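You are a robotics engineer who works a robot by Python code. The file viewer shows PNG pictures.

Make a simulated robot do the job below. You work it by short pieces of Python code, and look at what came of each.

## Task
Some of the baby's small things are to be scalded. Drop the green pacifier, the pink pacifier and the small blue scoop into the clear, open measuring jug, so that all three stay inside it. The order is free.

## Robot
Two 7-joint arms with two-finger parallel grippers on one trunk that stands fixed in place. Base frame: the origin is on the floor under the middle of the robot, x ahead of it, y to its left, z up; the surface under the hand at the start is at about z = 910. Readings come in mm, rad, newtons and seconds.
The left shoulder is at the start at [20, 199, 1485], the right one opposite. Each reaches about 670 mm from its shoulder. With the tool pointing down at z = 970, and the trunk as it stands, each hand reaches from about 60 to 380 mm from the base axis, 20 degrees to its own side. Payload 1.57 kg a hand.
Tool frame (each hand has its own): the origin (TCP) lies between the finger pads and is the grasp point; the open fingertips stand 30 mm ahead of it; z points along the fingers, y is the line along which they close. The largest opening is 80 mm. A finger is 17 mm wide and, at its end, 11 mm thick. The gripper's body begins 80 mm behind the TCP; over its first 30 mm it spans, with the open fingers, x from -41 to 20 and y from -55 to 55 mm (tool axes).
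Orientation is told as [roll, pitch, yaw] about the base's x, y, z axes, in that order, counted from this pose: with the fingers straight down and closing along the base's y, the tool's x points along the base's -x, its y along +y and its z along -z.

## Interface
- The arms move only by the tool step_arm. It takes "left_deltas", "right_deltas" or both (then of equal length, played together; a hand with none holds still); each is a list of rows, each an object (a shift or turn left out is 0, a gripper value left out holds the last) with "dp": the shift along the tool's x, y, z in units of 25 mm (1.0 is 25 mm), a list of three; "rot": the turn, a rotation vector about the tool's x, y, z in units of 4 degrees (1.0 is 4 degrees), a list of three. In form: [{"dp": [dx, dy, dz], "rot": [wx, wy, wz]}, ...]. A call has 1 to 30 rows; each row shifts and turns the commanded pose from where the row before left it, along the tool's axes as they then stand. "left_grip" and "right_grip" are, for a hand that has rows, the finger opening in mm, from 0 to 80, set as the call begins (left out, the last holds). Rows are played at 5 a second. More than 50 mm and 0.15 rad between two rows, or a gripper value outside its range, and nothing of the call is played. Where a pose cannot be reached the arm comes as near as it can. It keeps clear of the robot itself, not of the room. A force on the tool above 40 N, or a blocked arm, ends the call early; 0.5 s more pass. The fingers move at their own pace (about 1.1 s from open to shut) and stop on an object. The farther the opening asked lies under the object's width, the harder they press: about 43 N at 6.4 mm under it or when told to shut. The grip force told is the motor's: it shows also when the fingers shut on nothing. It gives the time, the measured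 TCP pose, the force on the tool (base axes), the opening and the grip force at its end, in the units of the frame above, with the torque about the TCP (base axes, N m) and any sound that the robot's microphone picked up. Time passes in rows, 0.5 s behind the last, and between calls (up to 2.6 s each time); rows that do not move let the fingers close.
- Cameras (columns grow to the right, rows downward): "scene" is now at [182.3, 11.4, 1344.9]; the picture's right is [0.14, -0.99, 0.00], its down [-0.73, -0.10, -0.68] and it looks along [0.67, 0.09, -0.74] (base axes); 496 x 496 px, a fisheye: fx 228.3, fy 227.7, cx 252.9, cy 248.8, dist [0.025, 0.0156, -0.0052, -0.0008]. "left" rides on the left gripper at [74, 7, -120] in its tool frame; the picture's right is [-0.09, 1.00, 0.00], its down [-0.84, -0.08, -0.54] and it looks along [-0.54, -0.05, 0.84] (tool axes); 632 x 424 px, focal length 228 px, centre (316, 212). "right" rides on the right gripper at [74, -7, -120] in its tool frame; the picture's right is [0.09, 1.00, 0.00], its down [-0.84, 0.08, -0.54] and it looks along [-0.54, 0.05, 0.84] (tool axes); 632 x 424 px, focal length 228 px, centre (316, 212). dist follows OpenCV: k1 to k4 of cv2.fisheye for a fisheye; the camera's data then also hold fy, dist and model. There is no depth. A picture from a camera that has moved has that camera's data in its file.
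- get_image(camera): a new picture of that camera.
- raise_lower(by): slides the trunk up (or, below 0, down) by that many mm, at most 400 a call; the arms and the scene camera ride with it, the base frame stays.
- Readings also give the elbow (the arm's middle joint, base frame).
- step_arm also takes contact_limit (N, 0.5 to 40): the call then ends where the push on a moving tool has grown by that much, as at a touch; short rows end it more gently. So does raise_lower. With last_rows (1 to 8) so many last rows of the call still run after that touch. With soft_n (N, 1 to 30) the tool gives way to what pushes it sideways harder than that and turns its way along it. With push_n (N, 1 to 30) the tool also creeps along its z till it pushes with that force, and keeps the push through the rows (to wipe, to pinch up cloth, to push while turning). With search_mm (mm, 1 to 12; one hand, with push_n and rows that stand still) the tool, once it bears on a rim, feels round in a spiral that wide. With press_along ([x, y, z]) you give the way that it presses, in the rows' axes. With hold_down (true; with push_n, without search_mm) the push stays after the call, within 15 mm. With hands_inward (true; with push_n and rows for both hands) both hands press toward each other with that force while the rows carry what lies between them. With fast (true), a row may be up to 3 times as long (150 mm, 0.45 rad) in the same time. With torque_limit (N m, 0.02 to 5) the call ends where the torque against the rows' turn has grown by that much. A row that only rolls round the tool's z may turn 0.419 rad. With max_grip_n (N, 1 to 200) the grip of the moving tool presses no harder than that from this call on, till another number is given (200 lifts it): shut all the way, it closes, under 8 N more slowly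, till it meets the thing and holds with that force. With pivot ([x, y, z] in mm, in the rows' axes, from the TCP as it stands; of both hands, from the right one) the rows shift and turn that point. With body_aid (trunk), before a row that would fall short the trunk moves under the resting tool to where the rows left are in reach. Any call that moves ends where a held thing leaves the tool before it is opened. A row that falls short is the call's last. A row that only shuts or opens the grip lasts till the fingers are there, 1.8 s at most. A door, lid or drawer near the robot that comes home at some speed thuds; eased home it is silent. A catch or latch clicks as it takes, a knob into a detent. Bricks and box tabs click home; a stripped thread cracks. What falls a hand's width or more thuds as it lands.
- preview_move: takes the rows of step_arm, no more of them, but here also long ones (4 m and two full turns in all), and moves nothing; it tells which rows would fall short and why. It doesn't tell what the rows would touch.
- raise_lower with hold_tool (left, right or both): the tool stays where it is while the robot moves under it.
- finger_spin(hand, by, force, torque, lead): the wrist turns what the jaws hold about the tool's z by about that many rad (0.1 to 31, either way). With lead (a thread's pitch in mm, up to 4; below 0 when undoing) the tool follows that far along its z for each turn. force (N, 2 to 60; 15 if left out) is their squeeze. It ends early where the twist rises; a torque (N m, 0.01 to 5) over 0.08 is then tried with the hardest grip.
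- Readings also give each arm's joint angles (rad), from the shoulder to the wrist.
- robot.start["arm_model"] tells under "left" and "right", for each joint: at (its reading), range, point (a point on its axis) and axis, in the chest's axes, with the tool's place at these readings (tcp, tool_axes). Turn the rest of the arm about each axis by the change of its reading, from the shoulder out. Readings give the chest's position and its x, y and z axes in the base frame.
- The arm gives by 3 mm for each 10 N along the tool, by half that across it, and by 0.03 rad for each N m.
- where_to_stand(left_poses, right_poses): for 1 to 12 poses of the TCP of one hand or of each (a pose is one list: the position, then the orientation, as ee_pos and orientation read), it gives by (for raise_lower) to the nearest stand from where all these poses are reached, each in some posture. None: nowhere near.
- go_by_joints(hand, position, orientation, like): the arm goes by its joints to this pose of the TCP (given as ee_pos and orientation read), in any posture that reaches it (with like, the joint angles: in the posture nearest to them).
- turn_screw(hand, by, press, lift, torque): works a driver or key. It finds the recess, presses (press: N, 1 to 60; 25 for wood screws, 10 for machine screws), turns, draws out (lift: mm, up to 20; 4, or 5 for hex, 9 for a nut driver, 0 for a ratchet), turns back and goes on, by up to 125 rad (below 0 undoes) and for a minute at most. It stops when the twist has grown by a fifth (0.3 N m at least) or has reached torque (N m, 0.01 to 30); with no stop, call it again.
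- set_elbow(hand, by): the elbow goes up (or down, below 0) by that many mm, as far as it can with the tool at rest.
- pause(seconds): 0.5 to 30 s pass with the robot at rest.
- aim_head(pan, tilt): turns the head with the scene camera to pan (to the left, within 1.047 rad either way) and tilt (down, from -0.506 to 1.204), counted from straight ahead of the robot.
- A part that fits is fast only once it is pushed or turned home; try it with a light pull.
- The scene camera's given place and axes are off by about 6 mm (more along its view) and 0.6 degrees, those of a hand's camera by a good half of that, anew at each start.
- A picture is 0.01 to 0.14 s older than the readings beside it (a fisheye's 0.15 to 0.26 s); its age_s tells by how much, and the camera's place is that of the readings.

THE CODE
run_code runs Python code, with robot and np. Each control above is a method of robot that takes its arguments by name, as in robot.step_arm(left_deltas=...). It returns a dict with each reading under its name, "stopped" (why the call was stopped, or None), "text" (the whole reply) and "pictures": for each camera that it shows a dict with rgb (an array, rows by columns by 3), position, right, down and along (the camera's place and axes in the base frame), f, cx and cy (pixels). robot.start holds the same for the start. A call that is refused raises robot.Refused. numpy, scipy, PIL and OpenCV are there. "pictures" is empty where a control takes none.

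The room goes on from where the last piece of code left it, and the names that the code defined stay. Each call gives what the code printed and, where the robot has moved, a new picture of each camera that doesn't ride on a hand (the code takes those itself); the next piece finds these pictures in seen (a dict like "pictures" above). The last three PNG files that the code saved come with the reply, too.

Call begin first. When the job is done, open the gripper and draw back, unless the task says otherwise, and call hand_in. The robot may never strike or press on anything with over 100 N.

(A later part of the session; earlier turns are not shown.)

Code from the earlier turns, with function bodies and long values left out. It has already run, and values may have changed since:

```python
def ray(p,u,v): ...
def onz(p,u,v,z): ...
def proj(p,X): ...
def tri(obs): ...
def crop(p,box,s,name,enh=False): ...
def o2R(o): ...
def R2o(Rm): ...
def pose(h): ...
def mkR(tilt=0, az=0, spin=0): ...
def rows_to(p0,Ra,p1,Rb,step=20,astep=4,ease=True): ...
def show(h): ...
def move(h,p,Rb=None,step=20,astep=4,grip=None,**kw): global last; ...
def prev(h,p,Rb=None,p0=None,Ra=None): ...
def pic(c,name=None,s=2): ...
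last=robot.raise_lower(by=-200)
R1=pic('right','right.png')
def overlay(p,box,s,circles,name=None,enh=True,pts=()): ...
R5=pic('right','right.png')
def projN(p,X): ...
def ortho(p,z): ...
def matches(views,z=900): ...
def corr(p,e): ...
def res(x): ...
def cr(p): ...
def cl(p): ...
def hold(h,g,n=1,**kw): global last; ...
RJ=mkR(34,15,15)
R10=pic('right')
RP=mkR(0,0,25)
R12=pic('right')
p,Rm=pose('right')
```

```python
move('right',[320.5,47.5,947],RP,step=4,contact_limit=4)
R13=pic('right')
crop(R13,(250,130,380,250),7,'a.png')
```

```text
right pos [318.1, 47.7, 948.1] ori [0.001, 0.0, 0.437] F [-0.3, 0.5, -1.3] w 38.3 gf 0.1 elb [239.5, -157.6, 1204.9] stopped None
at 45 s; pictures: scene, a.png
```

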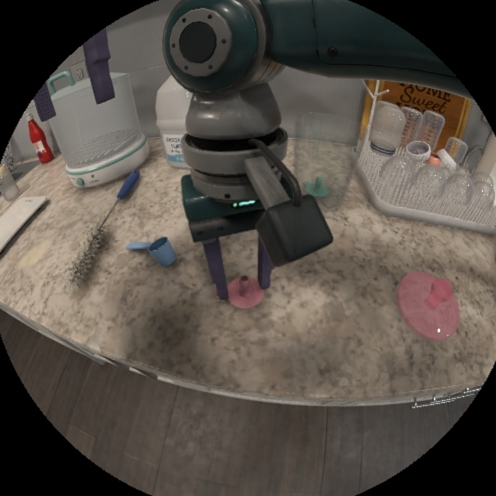

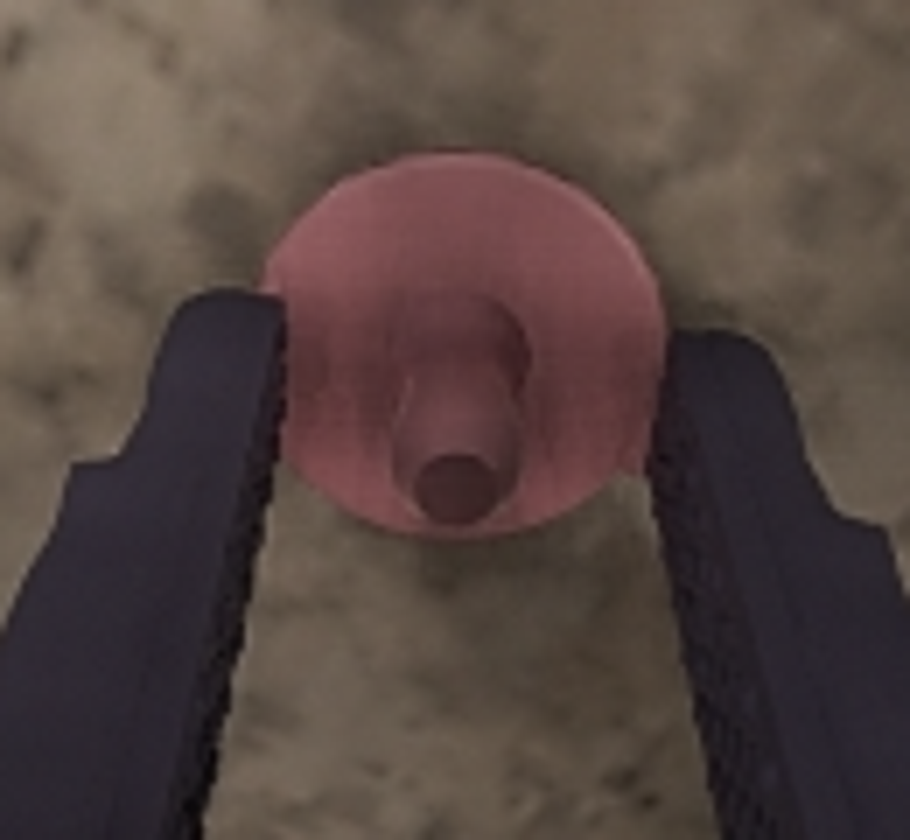

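```python
move('right',[319.3,47.7,946.5],RP,step=4,contact_limit=4)
hold('right',0,1,max_grip_n=12)
hold('right',0,3)
crop(pic('right'),(250,130,380,250),6,'a.png')
move('right',[320,47,1000],RP,step=10)
crop(pic('right'),(250,130,380,250),6,'b.png')
```

```text
right pos [320.8, 48.4, 944.8] ori [0.002, 0.002, 0.437] F [0.1, 0.6, 1.0] w 38.3 gf 0.1 elb [238.3, -151.3, 1203.7] stopped None
right pos [320.8, 48.5, 944.7] ori [0.001, 0.001, 0.438] F [0.0, 0.6, -1.0] w 11.3 gf 13.8 elb [242.5, -153.3, 1200.2] stopped None
right pos [320.8, 48.5, 944.7] ori [0.001, 0.001, 0.438] F [-0.8, 0.1, -0.6] w 11.3 gf 14.6 elb [242.5, -153.3, 1200.2] stopped None
right pos [319.5, 46.2, 1001.1] ori [0.0, 0.0, 0.438] F [1.1, -0.1, 0.0] w 11.3 gf 13.8 elb [251.9, -168.3, 1229.5] stopped None
at 50 s; pictures: scene, a.png, b.png
```

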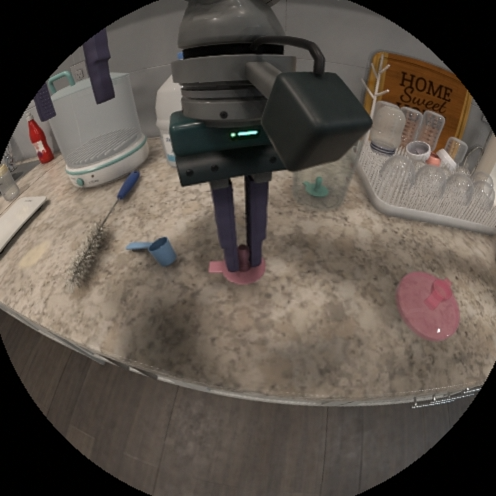

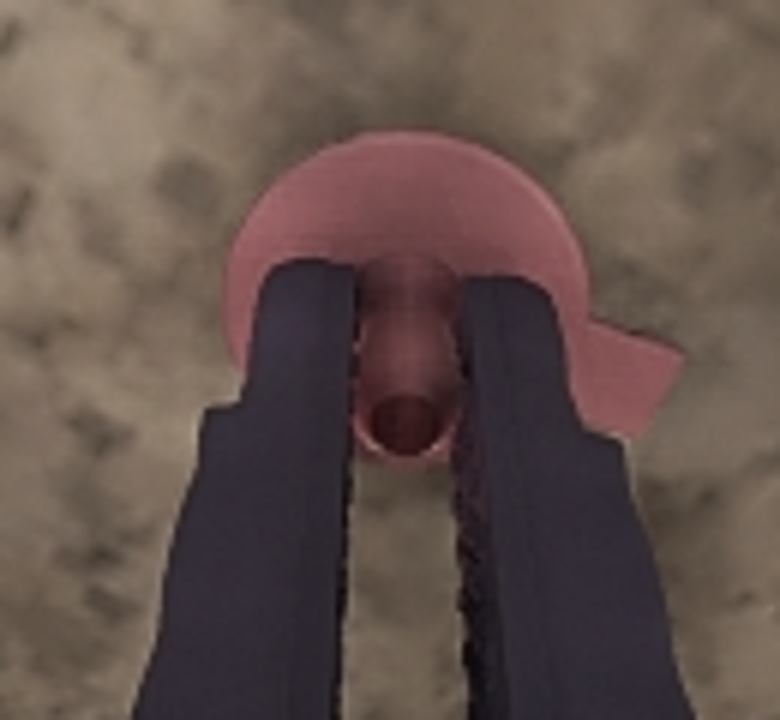

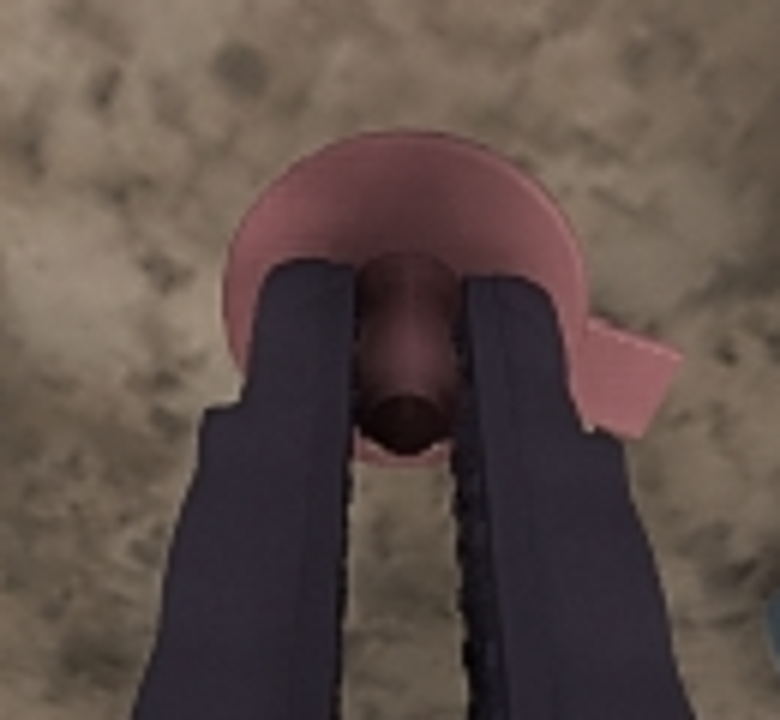

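```python
move('right',[360,-20,1130],mkR(3,15,15),step=20)
move('right',[470,-70,1135],RJ,step=18)
move('right',[524,-62,1120],RJ,step=15)
move('right',[530,-61.5,1046],RJ,step=5,contact_limit=2.5)
R14=pic('right')
overlay(cr(R14),(150,0,480,300),3,[(549,-53,908,40),(549,-53,1056,59)],'a.png')
```

```text
right pos [359.0, -19.3, 1130.0] ori [0.001, -0.053, 0.259] F [0.8, -0.3, -0.6] w 11.3 gf 14.0 elb [260.2, -221.7, 1296.1] stopped None
right pos [471.7, -71.4, 1134.7] ori [-0.004, -0.596, 0.264] F [-0.5, -0.5, 0.2] w 11.3 gf 13.8 elb [241.6, -287.2, 1277.7] stopped None
right pos [524.3, -62.4, 1120.5] ori [-0.003, -0.592, 0.26] F [0.2, 0.2, -0.1] w 11.3 gf 14.2 elb [253.8, -250.2, 1274.3] stopped None
right pos [527.4, -58.7, 1044.9] ori [0.004, -0.596, 0.266] F [-0.6, 1.0, 0.2] w 11.3 gf 13.9 elb [252.5, -242.7, 1233.8] stopped None
at 60 s; pictures: scene, a.png
```

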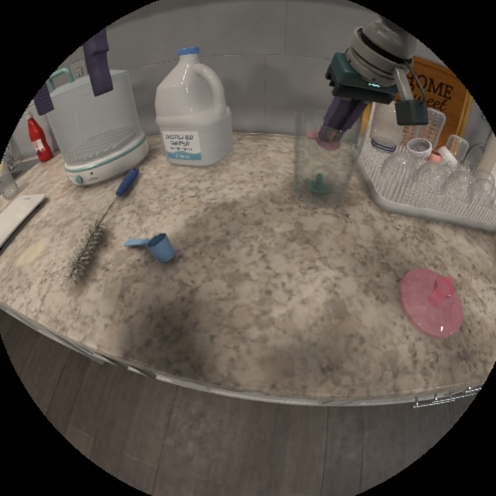

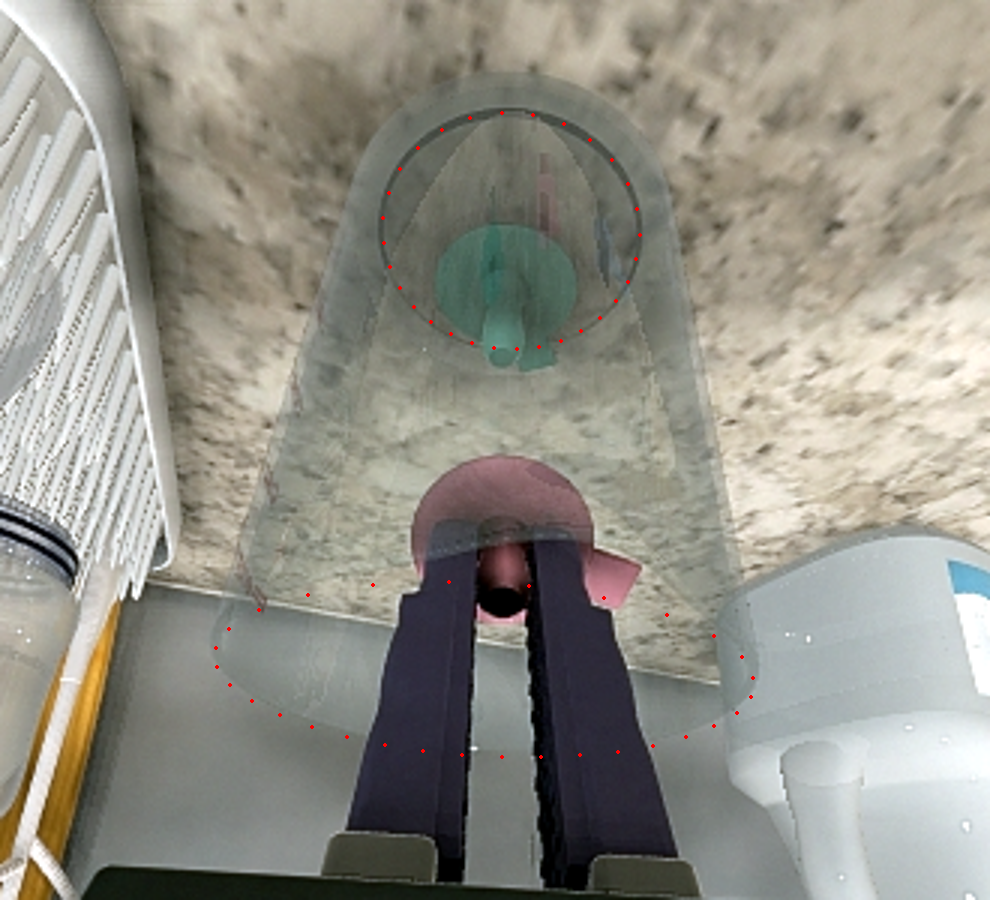

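```python
hold('right',25,1)
hold('right',25,4)
R15=pic('right')
overlay(cr(R15),(150,0,480,300),3,[(549,-53,908,40),(549,-53,1056,59)],'a.png')
move('right',[520,-61,1125],RJ,step=10)
```

```text
right pos [527.4, -58.7, 1044.8] ori [0.004, -0.596, 0.266] F [0.7, -0.5, -0.6] w 25.2 gf 0.0 elb [252.5, -242.7, 1233.8] stopped None
right pos [527.4, -58.7, 1044.8] ori [0.004, -0.596, 0.266] F [-0.2, -0.2, -0.5] w 25.2 gf 0.0 elb [252.5, -242.7, 1233.8] stopped None
right pos [526.1, -59.1, 1056.4] ori [0.004, -0.596, 0.266] F [0.8, 0.2, -1.1] w 25.2 gf 0.0 elb [254.5, -243.0, 1241.9] stopped stopped in row 4 (left hand): the arm was blocked (arm near the robot's body); the commanded pose is now the measured one
at 62 s; pictures: scene, a.png
```

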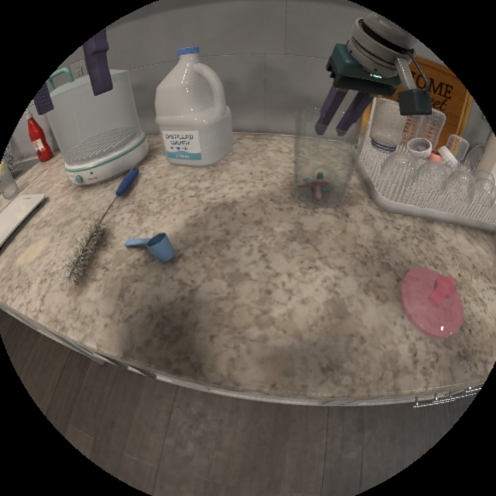

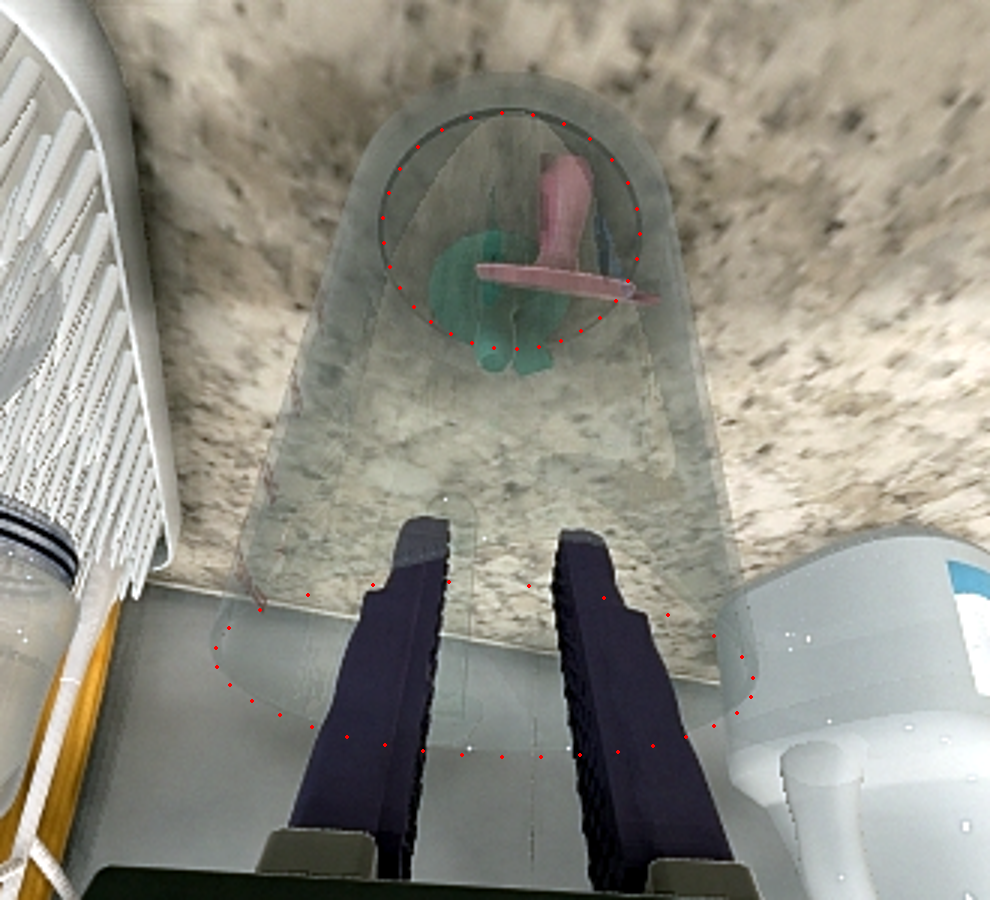

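```python
print(last['text'])
prev('left',[358,185,1100],mkR(0,0,0))
```

```text
time_s: 62.4
left_ee_pos: [354.5, 217.2, 1160.3]
left_orientation: [0.001, 0.001, 0.0]
left_contact_force: [-0.1, 0.5, 0.1]
left_torque: [-0.01, -0.02, -0.01]
left_gripper_width: 80.1
left_gripper_force: 0.0
left_joint angles: [1.477, 0.787, -1.058, 1.676, 1.548, -2.021, 0.866]
left_elbow: [208.2, 354.1, 1273.1]
right_ee_pos: [526.1, -59.1, 1056.4]
right_orientation: [0.004, -0.596, 0.266]
right_contact_force: [0.8, 0.2, -1.1]
right_torque: [0.03, -0.01, -0.01]
right_gripper_width: 25.2
right_gripper_force: 0.0
right_joint angles: [1.403, 0.297, -1.492, 1.18, 1.037, -1.061, 0.717]
right_elbow: [254.5, -243.0, 1241.9]
right joints allow a turn about the tool's z of: [3.142, -3.84]
trunk travel left (down, up): [-655.0, 585.0]
chest position: [-1.0, 0.3, 1279.3]
chest axes: [[1.0, 0.0, 0.0001], [0.0, 1.0, 0.0], [-0.0001, 0.0, 1.0]]
head pan, tilt: [0.138, 0.829]
stops so far: 1
stopped in row 4 (left hand): the arm was blocked (arm near the robot's body); the commanded pose is now the measured one
every row is in reach
at 62 s; pictures: scene
```

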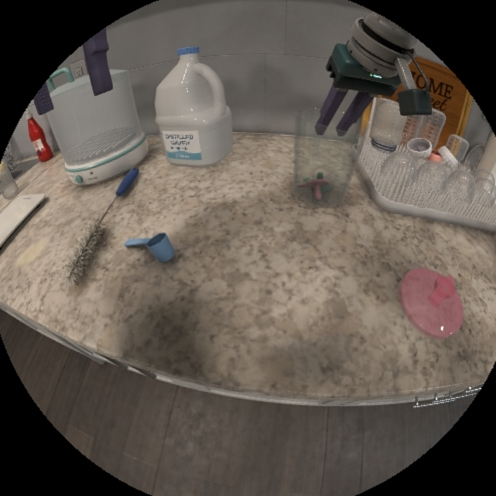

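```python
move('left',[356,190,1090],mkR(0,0,0),step=10)
print(last['left_joint angles']);show('right')
move('right',[520,-61,1125],RJ,step=10)
```

```text
left pos [355.0, 189.6, 1089.5] ori [0.001, 0.001, 0.0] F [-0.3, -0.5, 0.3] w 80.1 gf 0.1 elb [203.4, 351.4, 1264.5] stopped None
[1.419, 0.787, -1.311, 1.747, 1.491, -1.738, 0.939]
right pos [526.0, -59.3, 1056.4] ori [0.004, -0.596, 0.266] F [-0.1, 0.5, -0.3] w 25.2 gf 0.1 elb [251.6, -244.2, 1243.2] stopped None
right pos [521.5, -61.4, 1124.1] ori [0.005, -0.593, 0.255] F [0.0, 0.3, -0.6] w 25.2 gf 0.0 elb [254.7, -250.3, 1271.8] stopped None
at 67 s; pictures: scene
```

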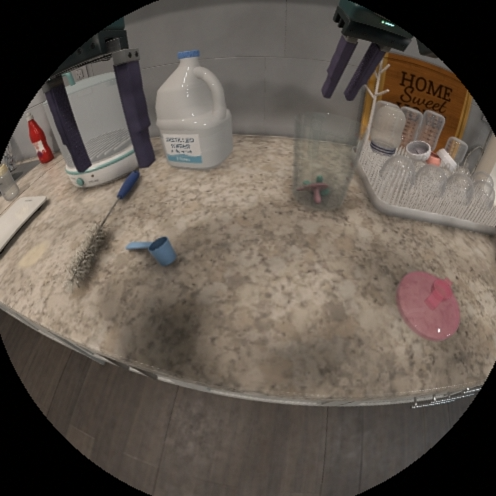

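```python
prev('right',[400,-180,1130],mkR(20,5,5))
move('right',[400,-180,1130],mkR(20,5,5))
L3=pic('left')
move('left',[356,180,1020],mkR(0,0,0),step=15)
L4=pic('left','left.png')
crop(L4,(270,130,410,200),8,'a.png')
crop(R5,(490,175,590,235),10,'b.png')
```

```text
every row is in reach
right pos [400.4, -180.2, 1132.6] ori [-0.004, -0.349, 0.092] F [0.0, 0.1, -0.3] w 25.2 gf 0.0 elb [198.5, -362.0, 1282.1] stopped None
left pos [358.4, 180.8, 1020.1] ori [0.001, 0.003, 0.0] F [0.3, 0.3, -1.1] w 80.1 gf 0.0 elb [205.7, 344.6, 1237.0] stopped None
at 71 s; pictures: scene, left.png, a.png, b.png
```

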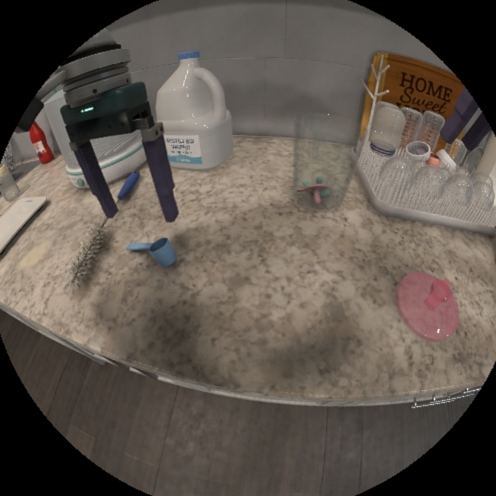

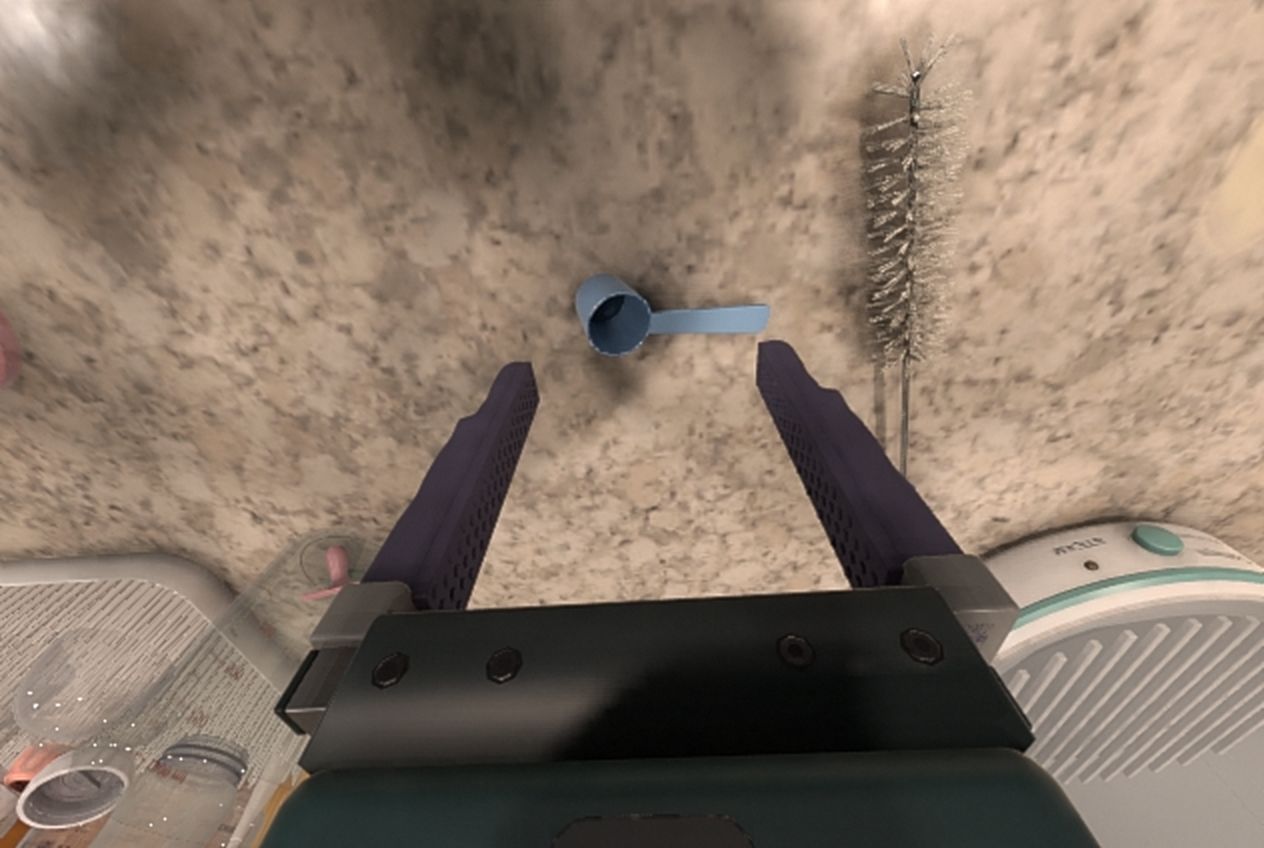

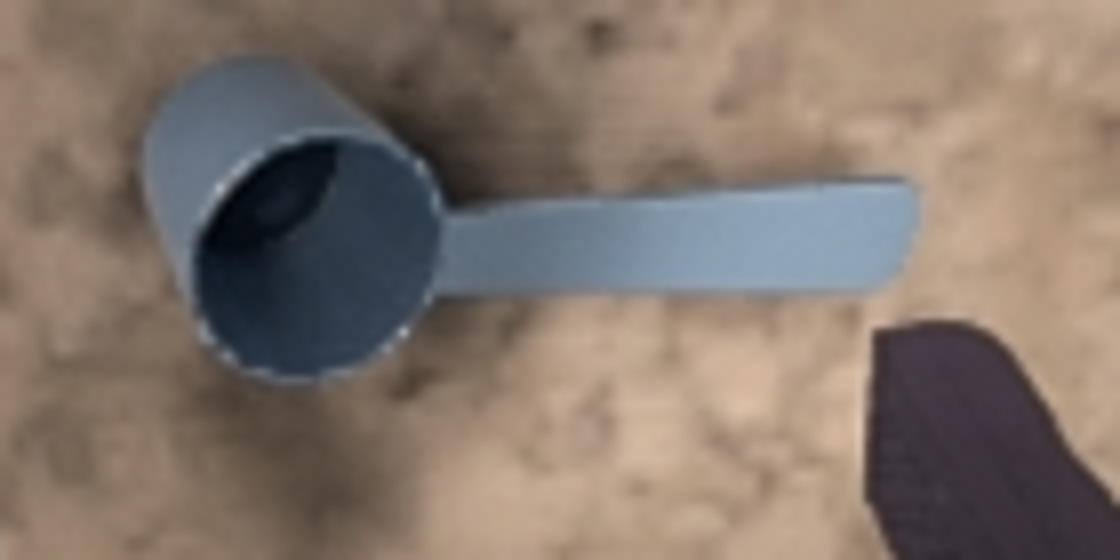

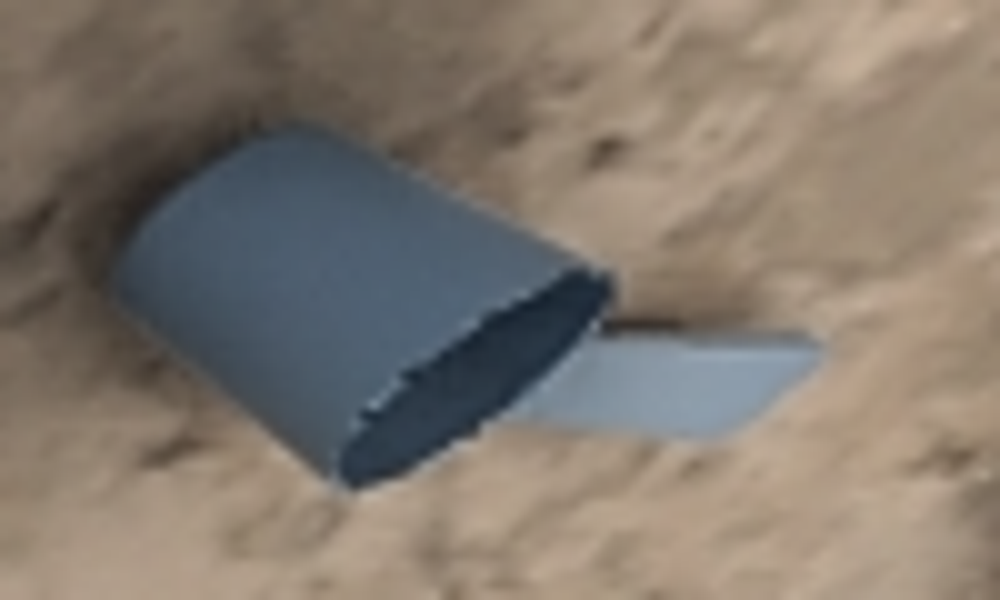

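```python
rimc=tri([(cl(L4),270+318/8-.5,130+260/8-.5),(cr(R5),490+47.8-.5,175+38-.5),(cr(R1),541.5,131.5)])
end=tri([(cl(L4),270+915/8-.5,130+235/8-.5),(cr(R5),490+77.5-.5,175+39-.5),(cr(R1),566,141.5)])
bot=tri([(cl(L4),270+245/8-.5,130+158/8-.5),(cr(R5),490+22.5-.5,175+21.5-.5)])
print(rimc,end,bot)
d=end[0]-rimc[0];print(np.linalg.norm(d),np.degrees(np.arctan2(d[1],d[0])),np.degrees(np.arcsin(d[2]/np.linalg.norm(d))))
print(onz(cl(L4),270+330/8-.5,130+132/8-.5,rimc[0][2]),onz(cl(L4),270+305/8-.5,130+385/8-.5,rimc[0][2]))
AZ=np.degrees(np.arctan2(d[1],d[0]))
prev('left',[355,172,1000],mkR(0,0,AZ-180))
for t in (44,48,52):
    Rt=mkR(t,-26,-26)
    print(t,robot.where_to_stand(left_poses=[[355,172,945]+list(R2o(mkR(0,0,AZ-180))),[540,-49,1050]+list(R2o(Rt)),[540,-49,1150]+list(R2o(Rt))])['text'])
    prev('left',[540,-49,1150],Rt)
```

```text
(array([356.3, 173.7, 940.7]), [1.4, 1.0, 0.9]) (array([371.9, 250. , 909.4]), [1.4, 0.7, 1.1]) (array([352.5, 164.3, 913.9]), [1.0, 1.0])
83.93294942988722 78.44478364248509 -21.895611660561606
[343.19096935 176.67112032 940.7       ] [373.17317256 170.41589168 940.7       ]
every row is in reach
44 by: 0.0
every row is in reach
48 by: 0.0
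every row is in reach
52 by: 0.0
every row is in reach
at 71 s; pictures: scene
```

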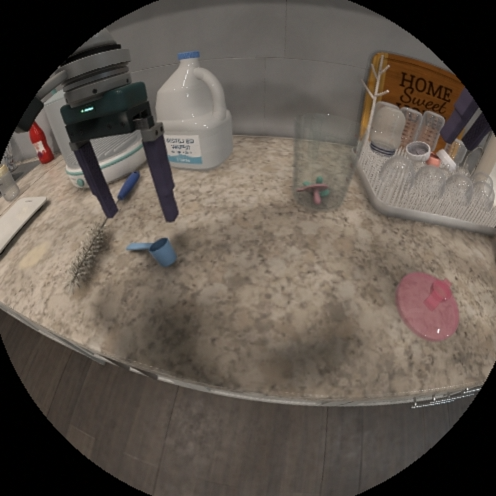

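```python
RS=mkR(0,0,AZ-180)
move('left',[355,170,1020],RS,astep=6,grip=54)
move('left',[355,170,985],RS,step=10)
L5=pic('left','left.png')
p,Rm=pose('left')
overlay(cl(L5),(250,70,390,240),6,[],'a.png',False,pts=[p+Rm@[0,27,30],p+Rm@[0,-27,30],rimc[0],end[0],bot[0]])
print(last['text'])
```

```text
left pos [353.7, 169.2, 1020.3] ori [0.004, -0.003, -1.773] F [-0.3, -0.9, -0.2] w 54.3 gf 0.0 elb [208.6, 340.8, 1244.8] stopped None
left pos [353.1, 170.2, 985.7] ori [0.002, 0.0, -1.773] F [-0.1, 0.3, 0.2] w 54.3 gf 0.1 elb [207.9, 333.5, 1225.8] stopped None
time_s: 76.5
left_ee_pos: [353.1, 170.2, 985.7]
left_orientation: [0.002, 0.0, -1.773]
left_contact_force: [-0.1, 0.3, 0.2]
left_torque: [0.0, 0.0, -0.02]
left_gripper_width: 54.3
left_gripper_force: 0.1
left_joint angles: [1.25, 0.712, -1.503, 1.67, 1.314, -1.452, -0.806]
left_elbow: [207.9, 333.5, 1225.8]
right_ee_pos: [400.5, -179.9, 1132.3]
right_orientation: [-0.007, -0.349, 0.093]
right_contact_force: [-0.1, 0.3, 0.2]
right_torque: [-0.01, 0.0, -0.03]
right_gripper_width: 25.2
right_gripper_force: 0.1
right_joint angles: [1.506, 0.838, -1.319, 1.892, 1.307, -1.576, 0.929]
right_elbow: [198.5, -362.0, 1282.1]
left joints allow a turn about the tool's z of: [2.094, -3.84]
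trunk travel left (down, up): [-661.0, 579.0]
chest position: [0.1, -0.7, 1288.9]
chest axes: [[1.0, 0.0, 0.0], [0.0, 1.0, 0.0001], [0.0, -0.0001, 1.0]]
head pan, tilt: [0.138, 0.829]
stops so far: 1
at 77 s; pictures: scene, left.png, a.png
```

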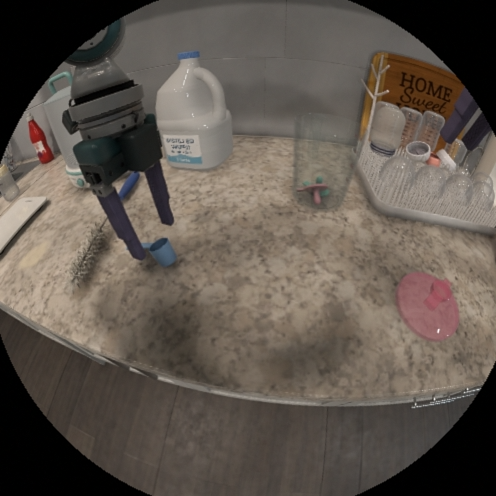

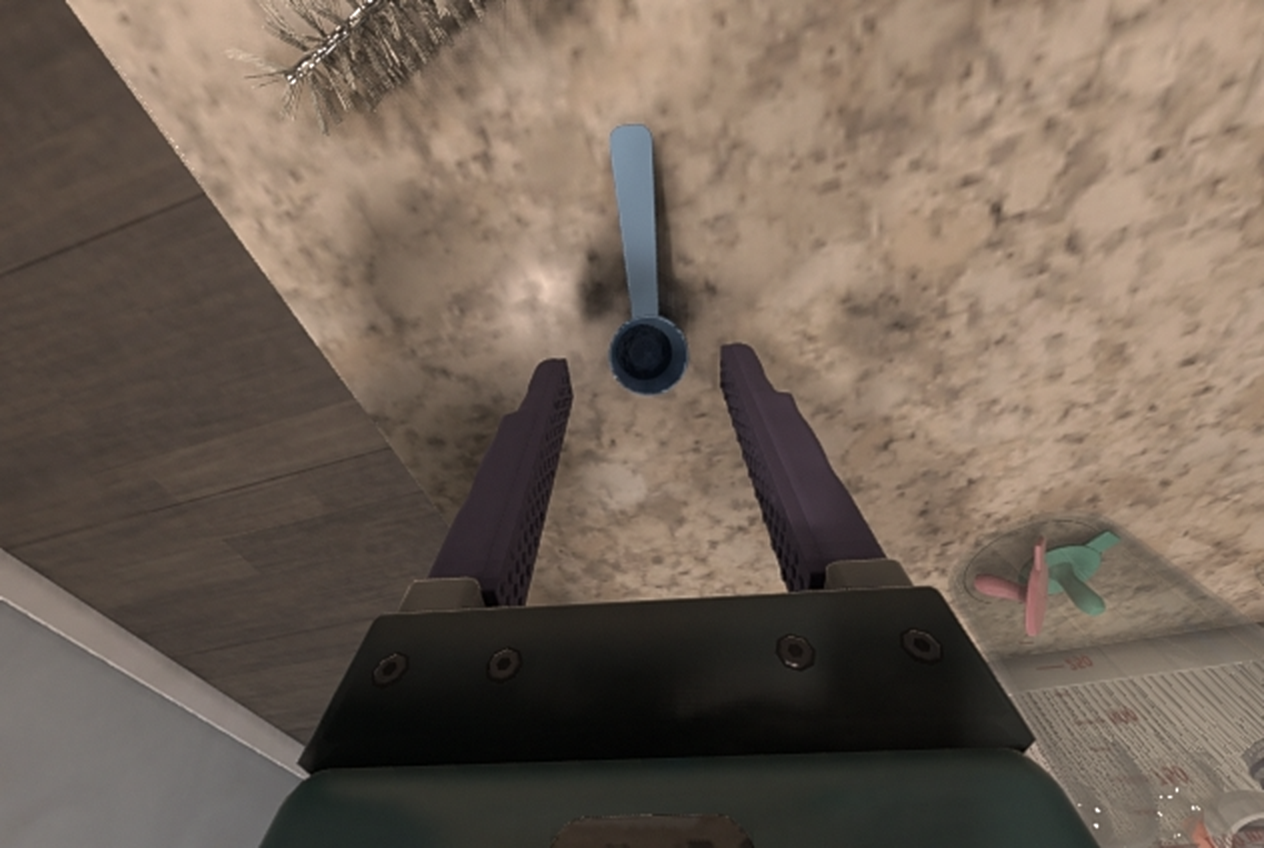

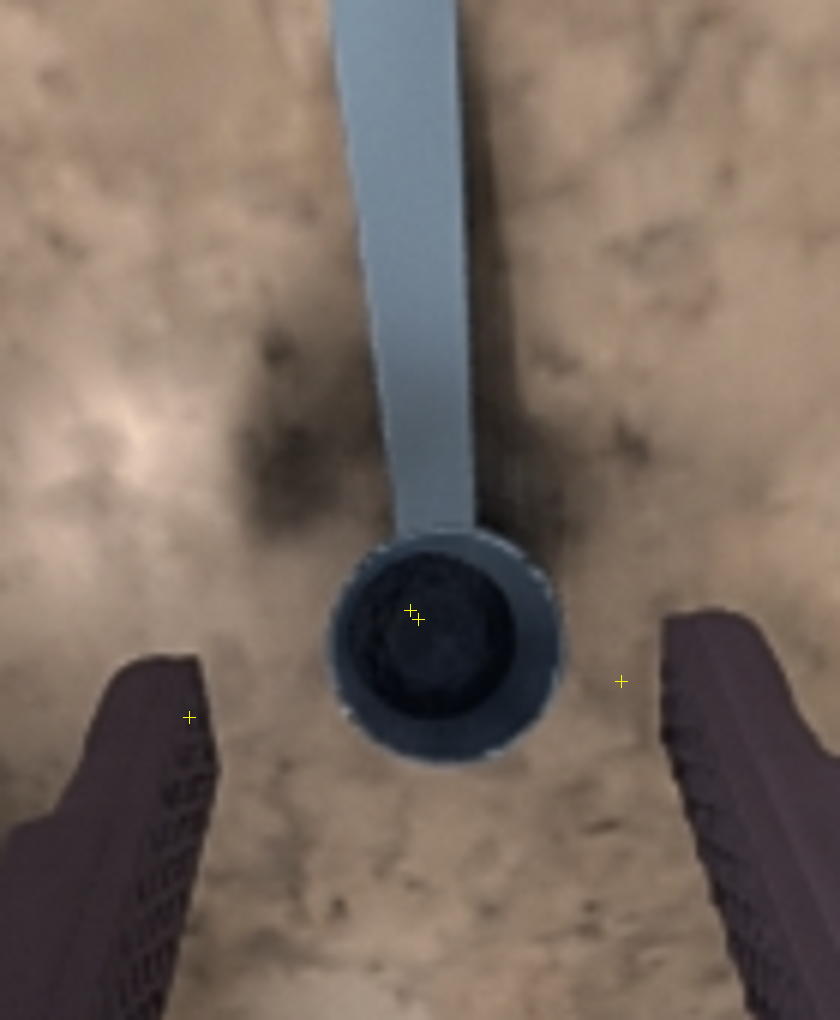

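```python
print(tri([(cl(L4),270+318/8-.5,130+260/8-.5),(cr(R5),490+47.8-.5,175+38-.5),(cl(L5),250+447/6-.5,70+646/6-.5)]))
move('left',[355,168.5,947],RS,step=4,contact_limit=3)
L6=pic('left')
p,Rm=pose('left')
overlay(cl(L6),(250,100,390,260),6,[],'a.png',False,pts=[p+Rm@[0,27,30],p+Rm@[0,-27,30],p+Rm@[0,27,5],p+Rm@[0,-27,5]])
crop(pic('scene'),(100,200,220,300),8,'b.png')
```

```text
(array([357. , 172.2, 942.7]), [1.6, 2.4, 3.1])
left pos [355.9, 168.9, 944.9] ori [0.0, 0.003, -1.772] F [0.6, 0.5, 0.5] w 54.3 gf 0.1 elb [208.5, 327.0, 1209.6] stopped None
at 79 s; pictures: scene, a.png, b.png
```

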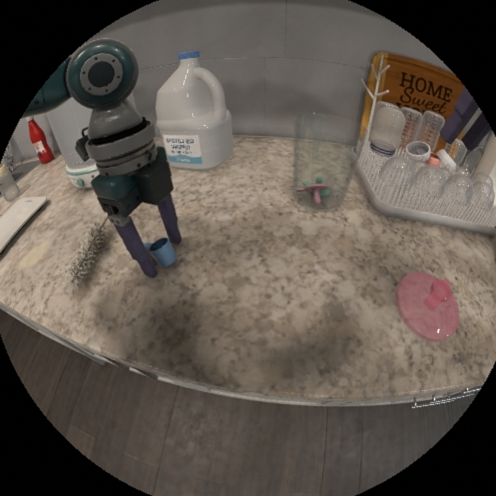

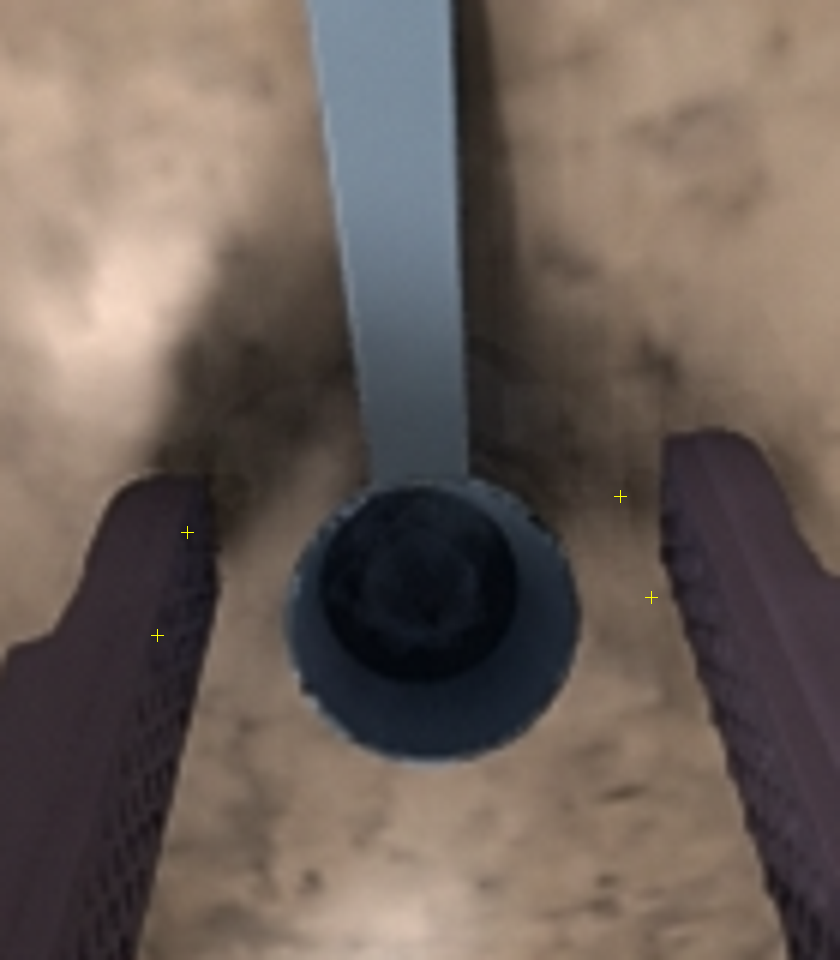

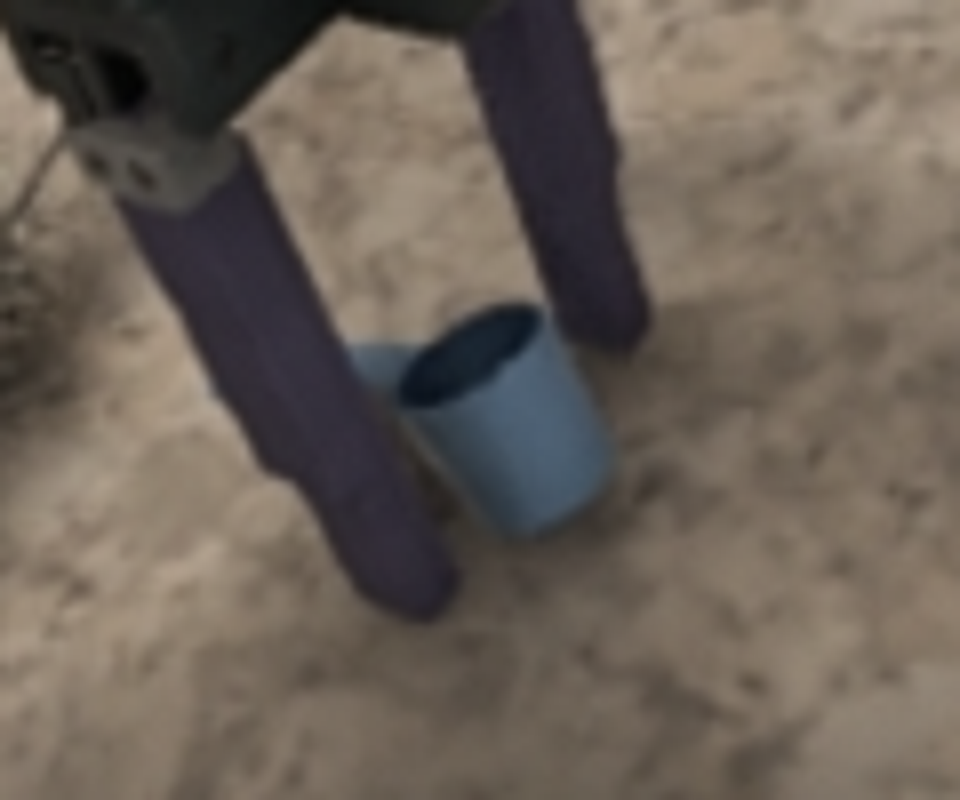

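```python
move('left',[355.6,167.5,945],RS,step=4,contact_limit=3)
hold('left',0,1,max_grip_n=12)
hold('left',0,3)
crop(pic('left'),(250,40,390,260),4,'a.png')
move('left',[355.6,167.5,1005],RS,step=10)
L7=pic('left')
crop(L7,(250,40,390,260),4,'b.png')
```

```text
left pos [356.4, 167.6, 946.7] ori [0.0, 0.005, -1.772] F [0.4, 0.1, 0.1] w 54.3 gf 0.3 elb [206.6, 324.2, 1209.5] stopped None
left pos [356.4, 167.9, 946.8] ori [0.004, -0.004, -1.771] F [0.6, -0.1, 1.2] w 29.6 gf 10.2 elb [206.3, 326.2, 1210.3] stopped None
left pos [356.4, 167.9, 946.8] ori [0.004, -0.004, -1.771] F [-0.3, 0.0, -0.1] w 29.6 gf 10.3 elb [206.3, 326.2, 1210.3] stopped None
left pos [355.1, 167.1, 1004.4] ori [-0.005, -0.001, -1.771] F [0.3, 0.0, 0.1] w 29.6 gf 10.6 elb [213.3, 337.2, 1236.9] stopped None
at 85 s; pictures: scene, a.png, b.png
```

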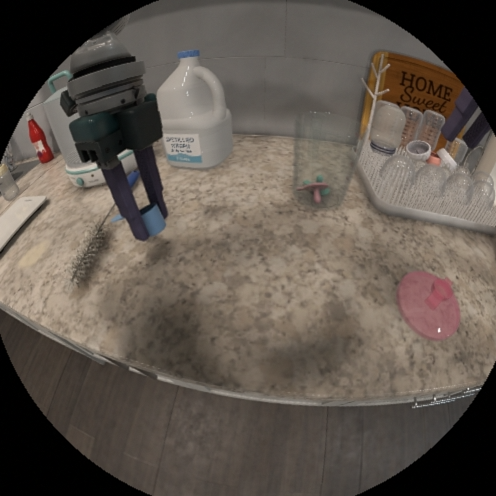

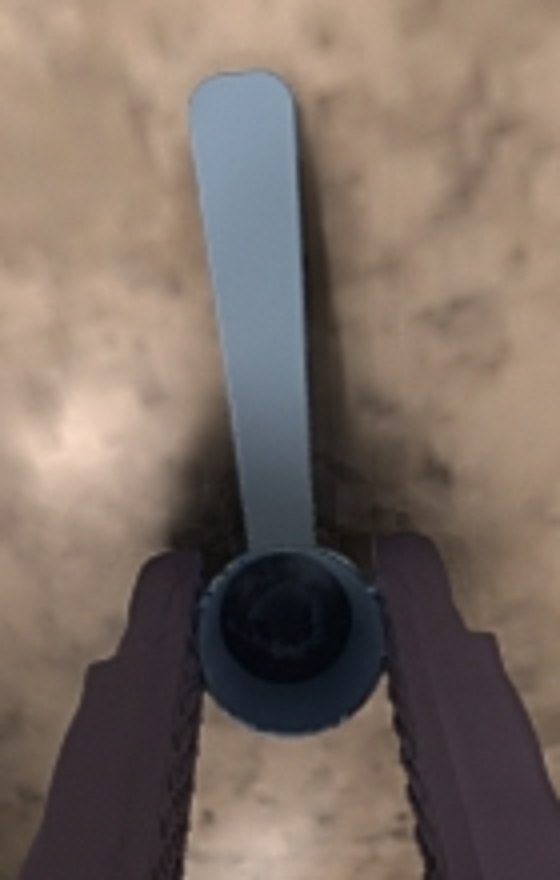

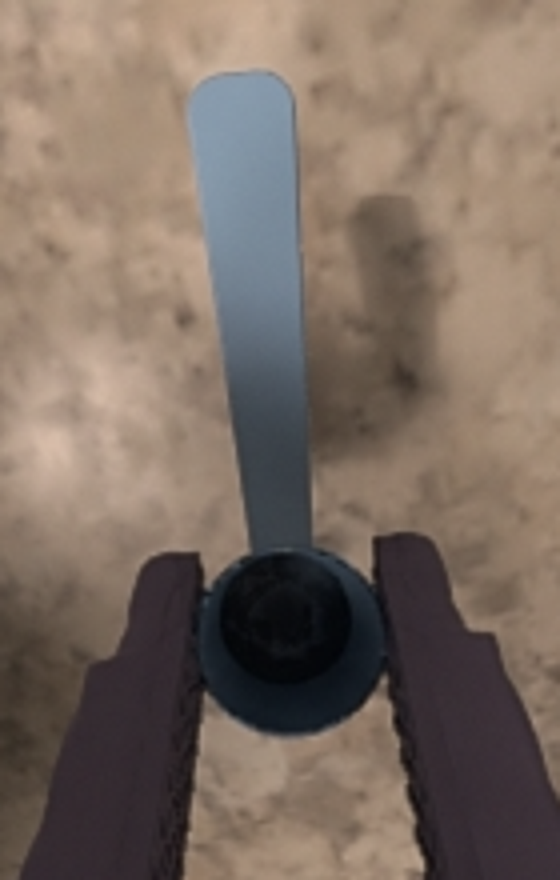

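```python
RL=mkR(48,-26,-26)
move('left',[365,155,1085],mkR(8,-26,-70),step=15,astep=5)
prev('left',[450,40,1175],RL)
move('left',[450,40,1175],RL,step=15,astep=4)
L8=pic('left')
overlay(cl(L8),(0,0,632,424),2,[(549,-53,908,40),(549,-53,1056,59)],'a.png',False)
prev('left',[546,-52,1172],RL)
```

```text
left pos [365.7, 155.8, 1085.7] ori [0.102, -0.097, -1.23] F [-0.3, -0.7, 0.4] w 29.6 gf 10.0 elb [212.4, 343.8, 1266.9] stopped None
every row is in reach
left pos [449.9, 38.6, 1174.9] ori [-0.004, -0.838, -0.454] F [0.5, 0.3, 0.3] w 29.6 gf 10.3 elb [230.4, 307.2, 1254.5] stopped None
every row is in reach
at 91 s; pictures: scene, a.png
```

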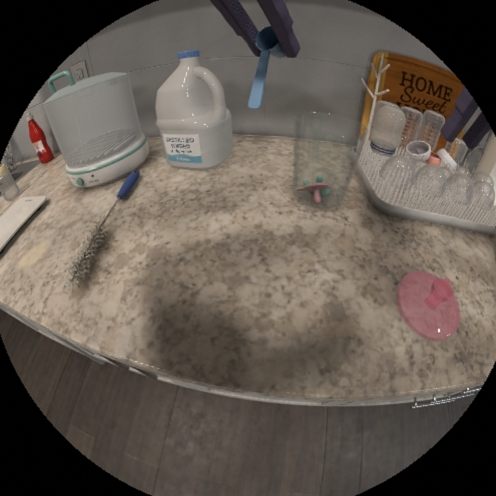

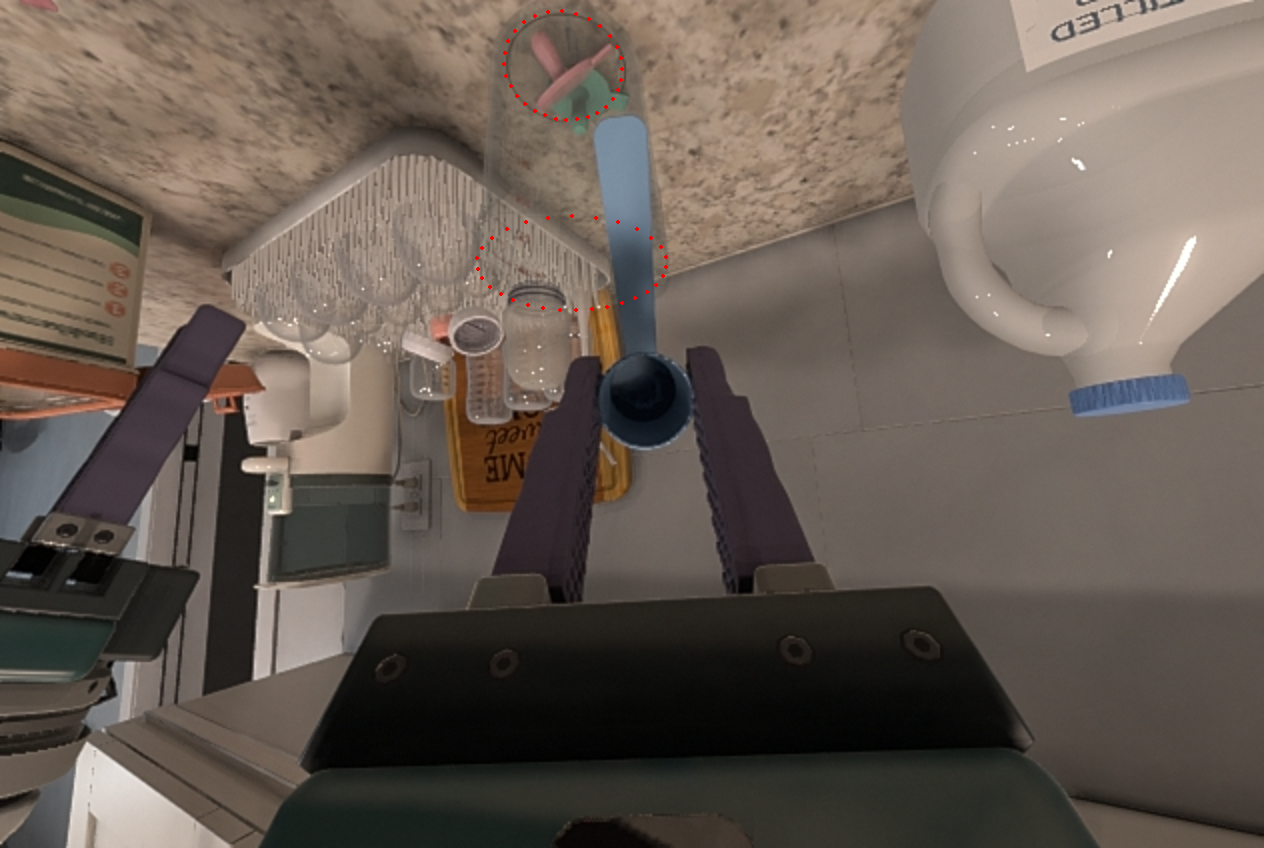

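```python
move('left',[546,-52,1172],RL,step=12)
move('left',[546,-52,1115],RL,step=5,contact_limit=2.5)
L9=pic('left')
overlay(cl(L9),(130,0,500,300),3,[(549,-53,908,40),(549,-53,1056,59)],'a.png',False)
crop(pic('scene'),(250,40,400,225),5,'b.png')
prev('left',[546,-52,1052],RL)
```

```text
left pos [545.8, -51.9, 1170.6] ori [0.001, -0.84, -0.453] F [-0.1, -0.2, 0.3] w 29.6 gf 9.8 elb [259.5, 177.0, 1270.8] stopped None
left pos [546.6, -52.5, 1116.1] ori [-0.007, -0.835, -0.447] F [0.0, -0.9, 0.2] w 29.6 gf 10.6 elb [255.5, 177.6, 1241.0] stopped None
every row is in reach
at 97 s; pictures: scene, a.png, b.png
```

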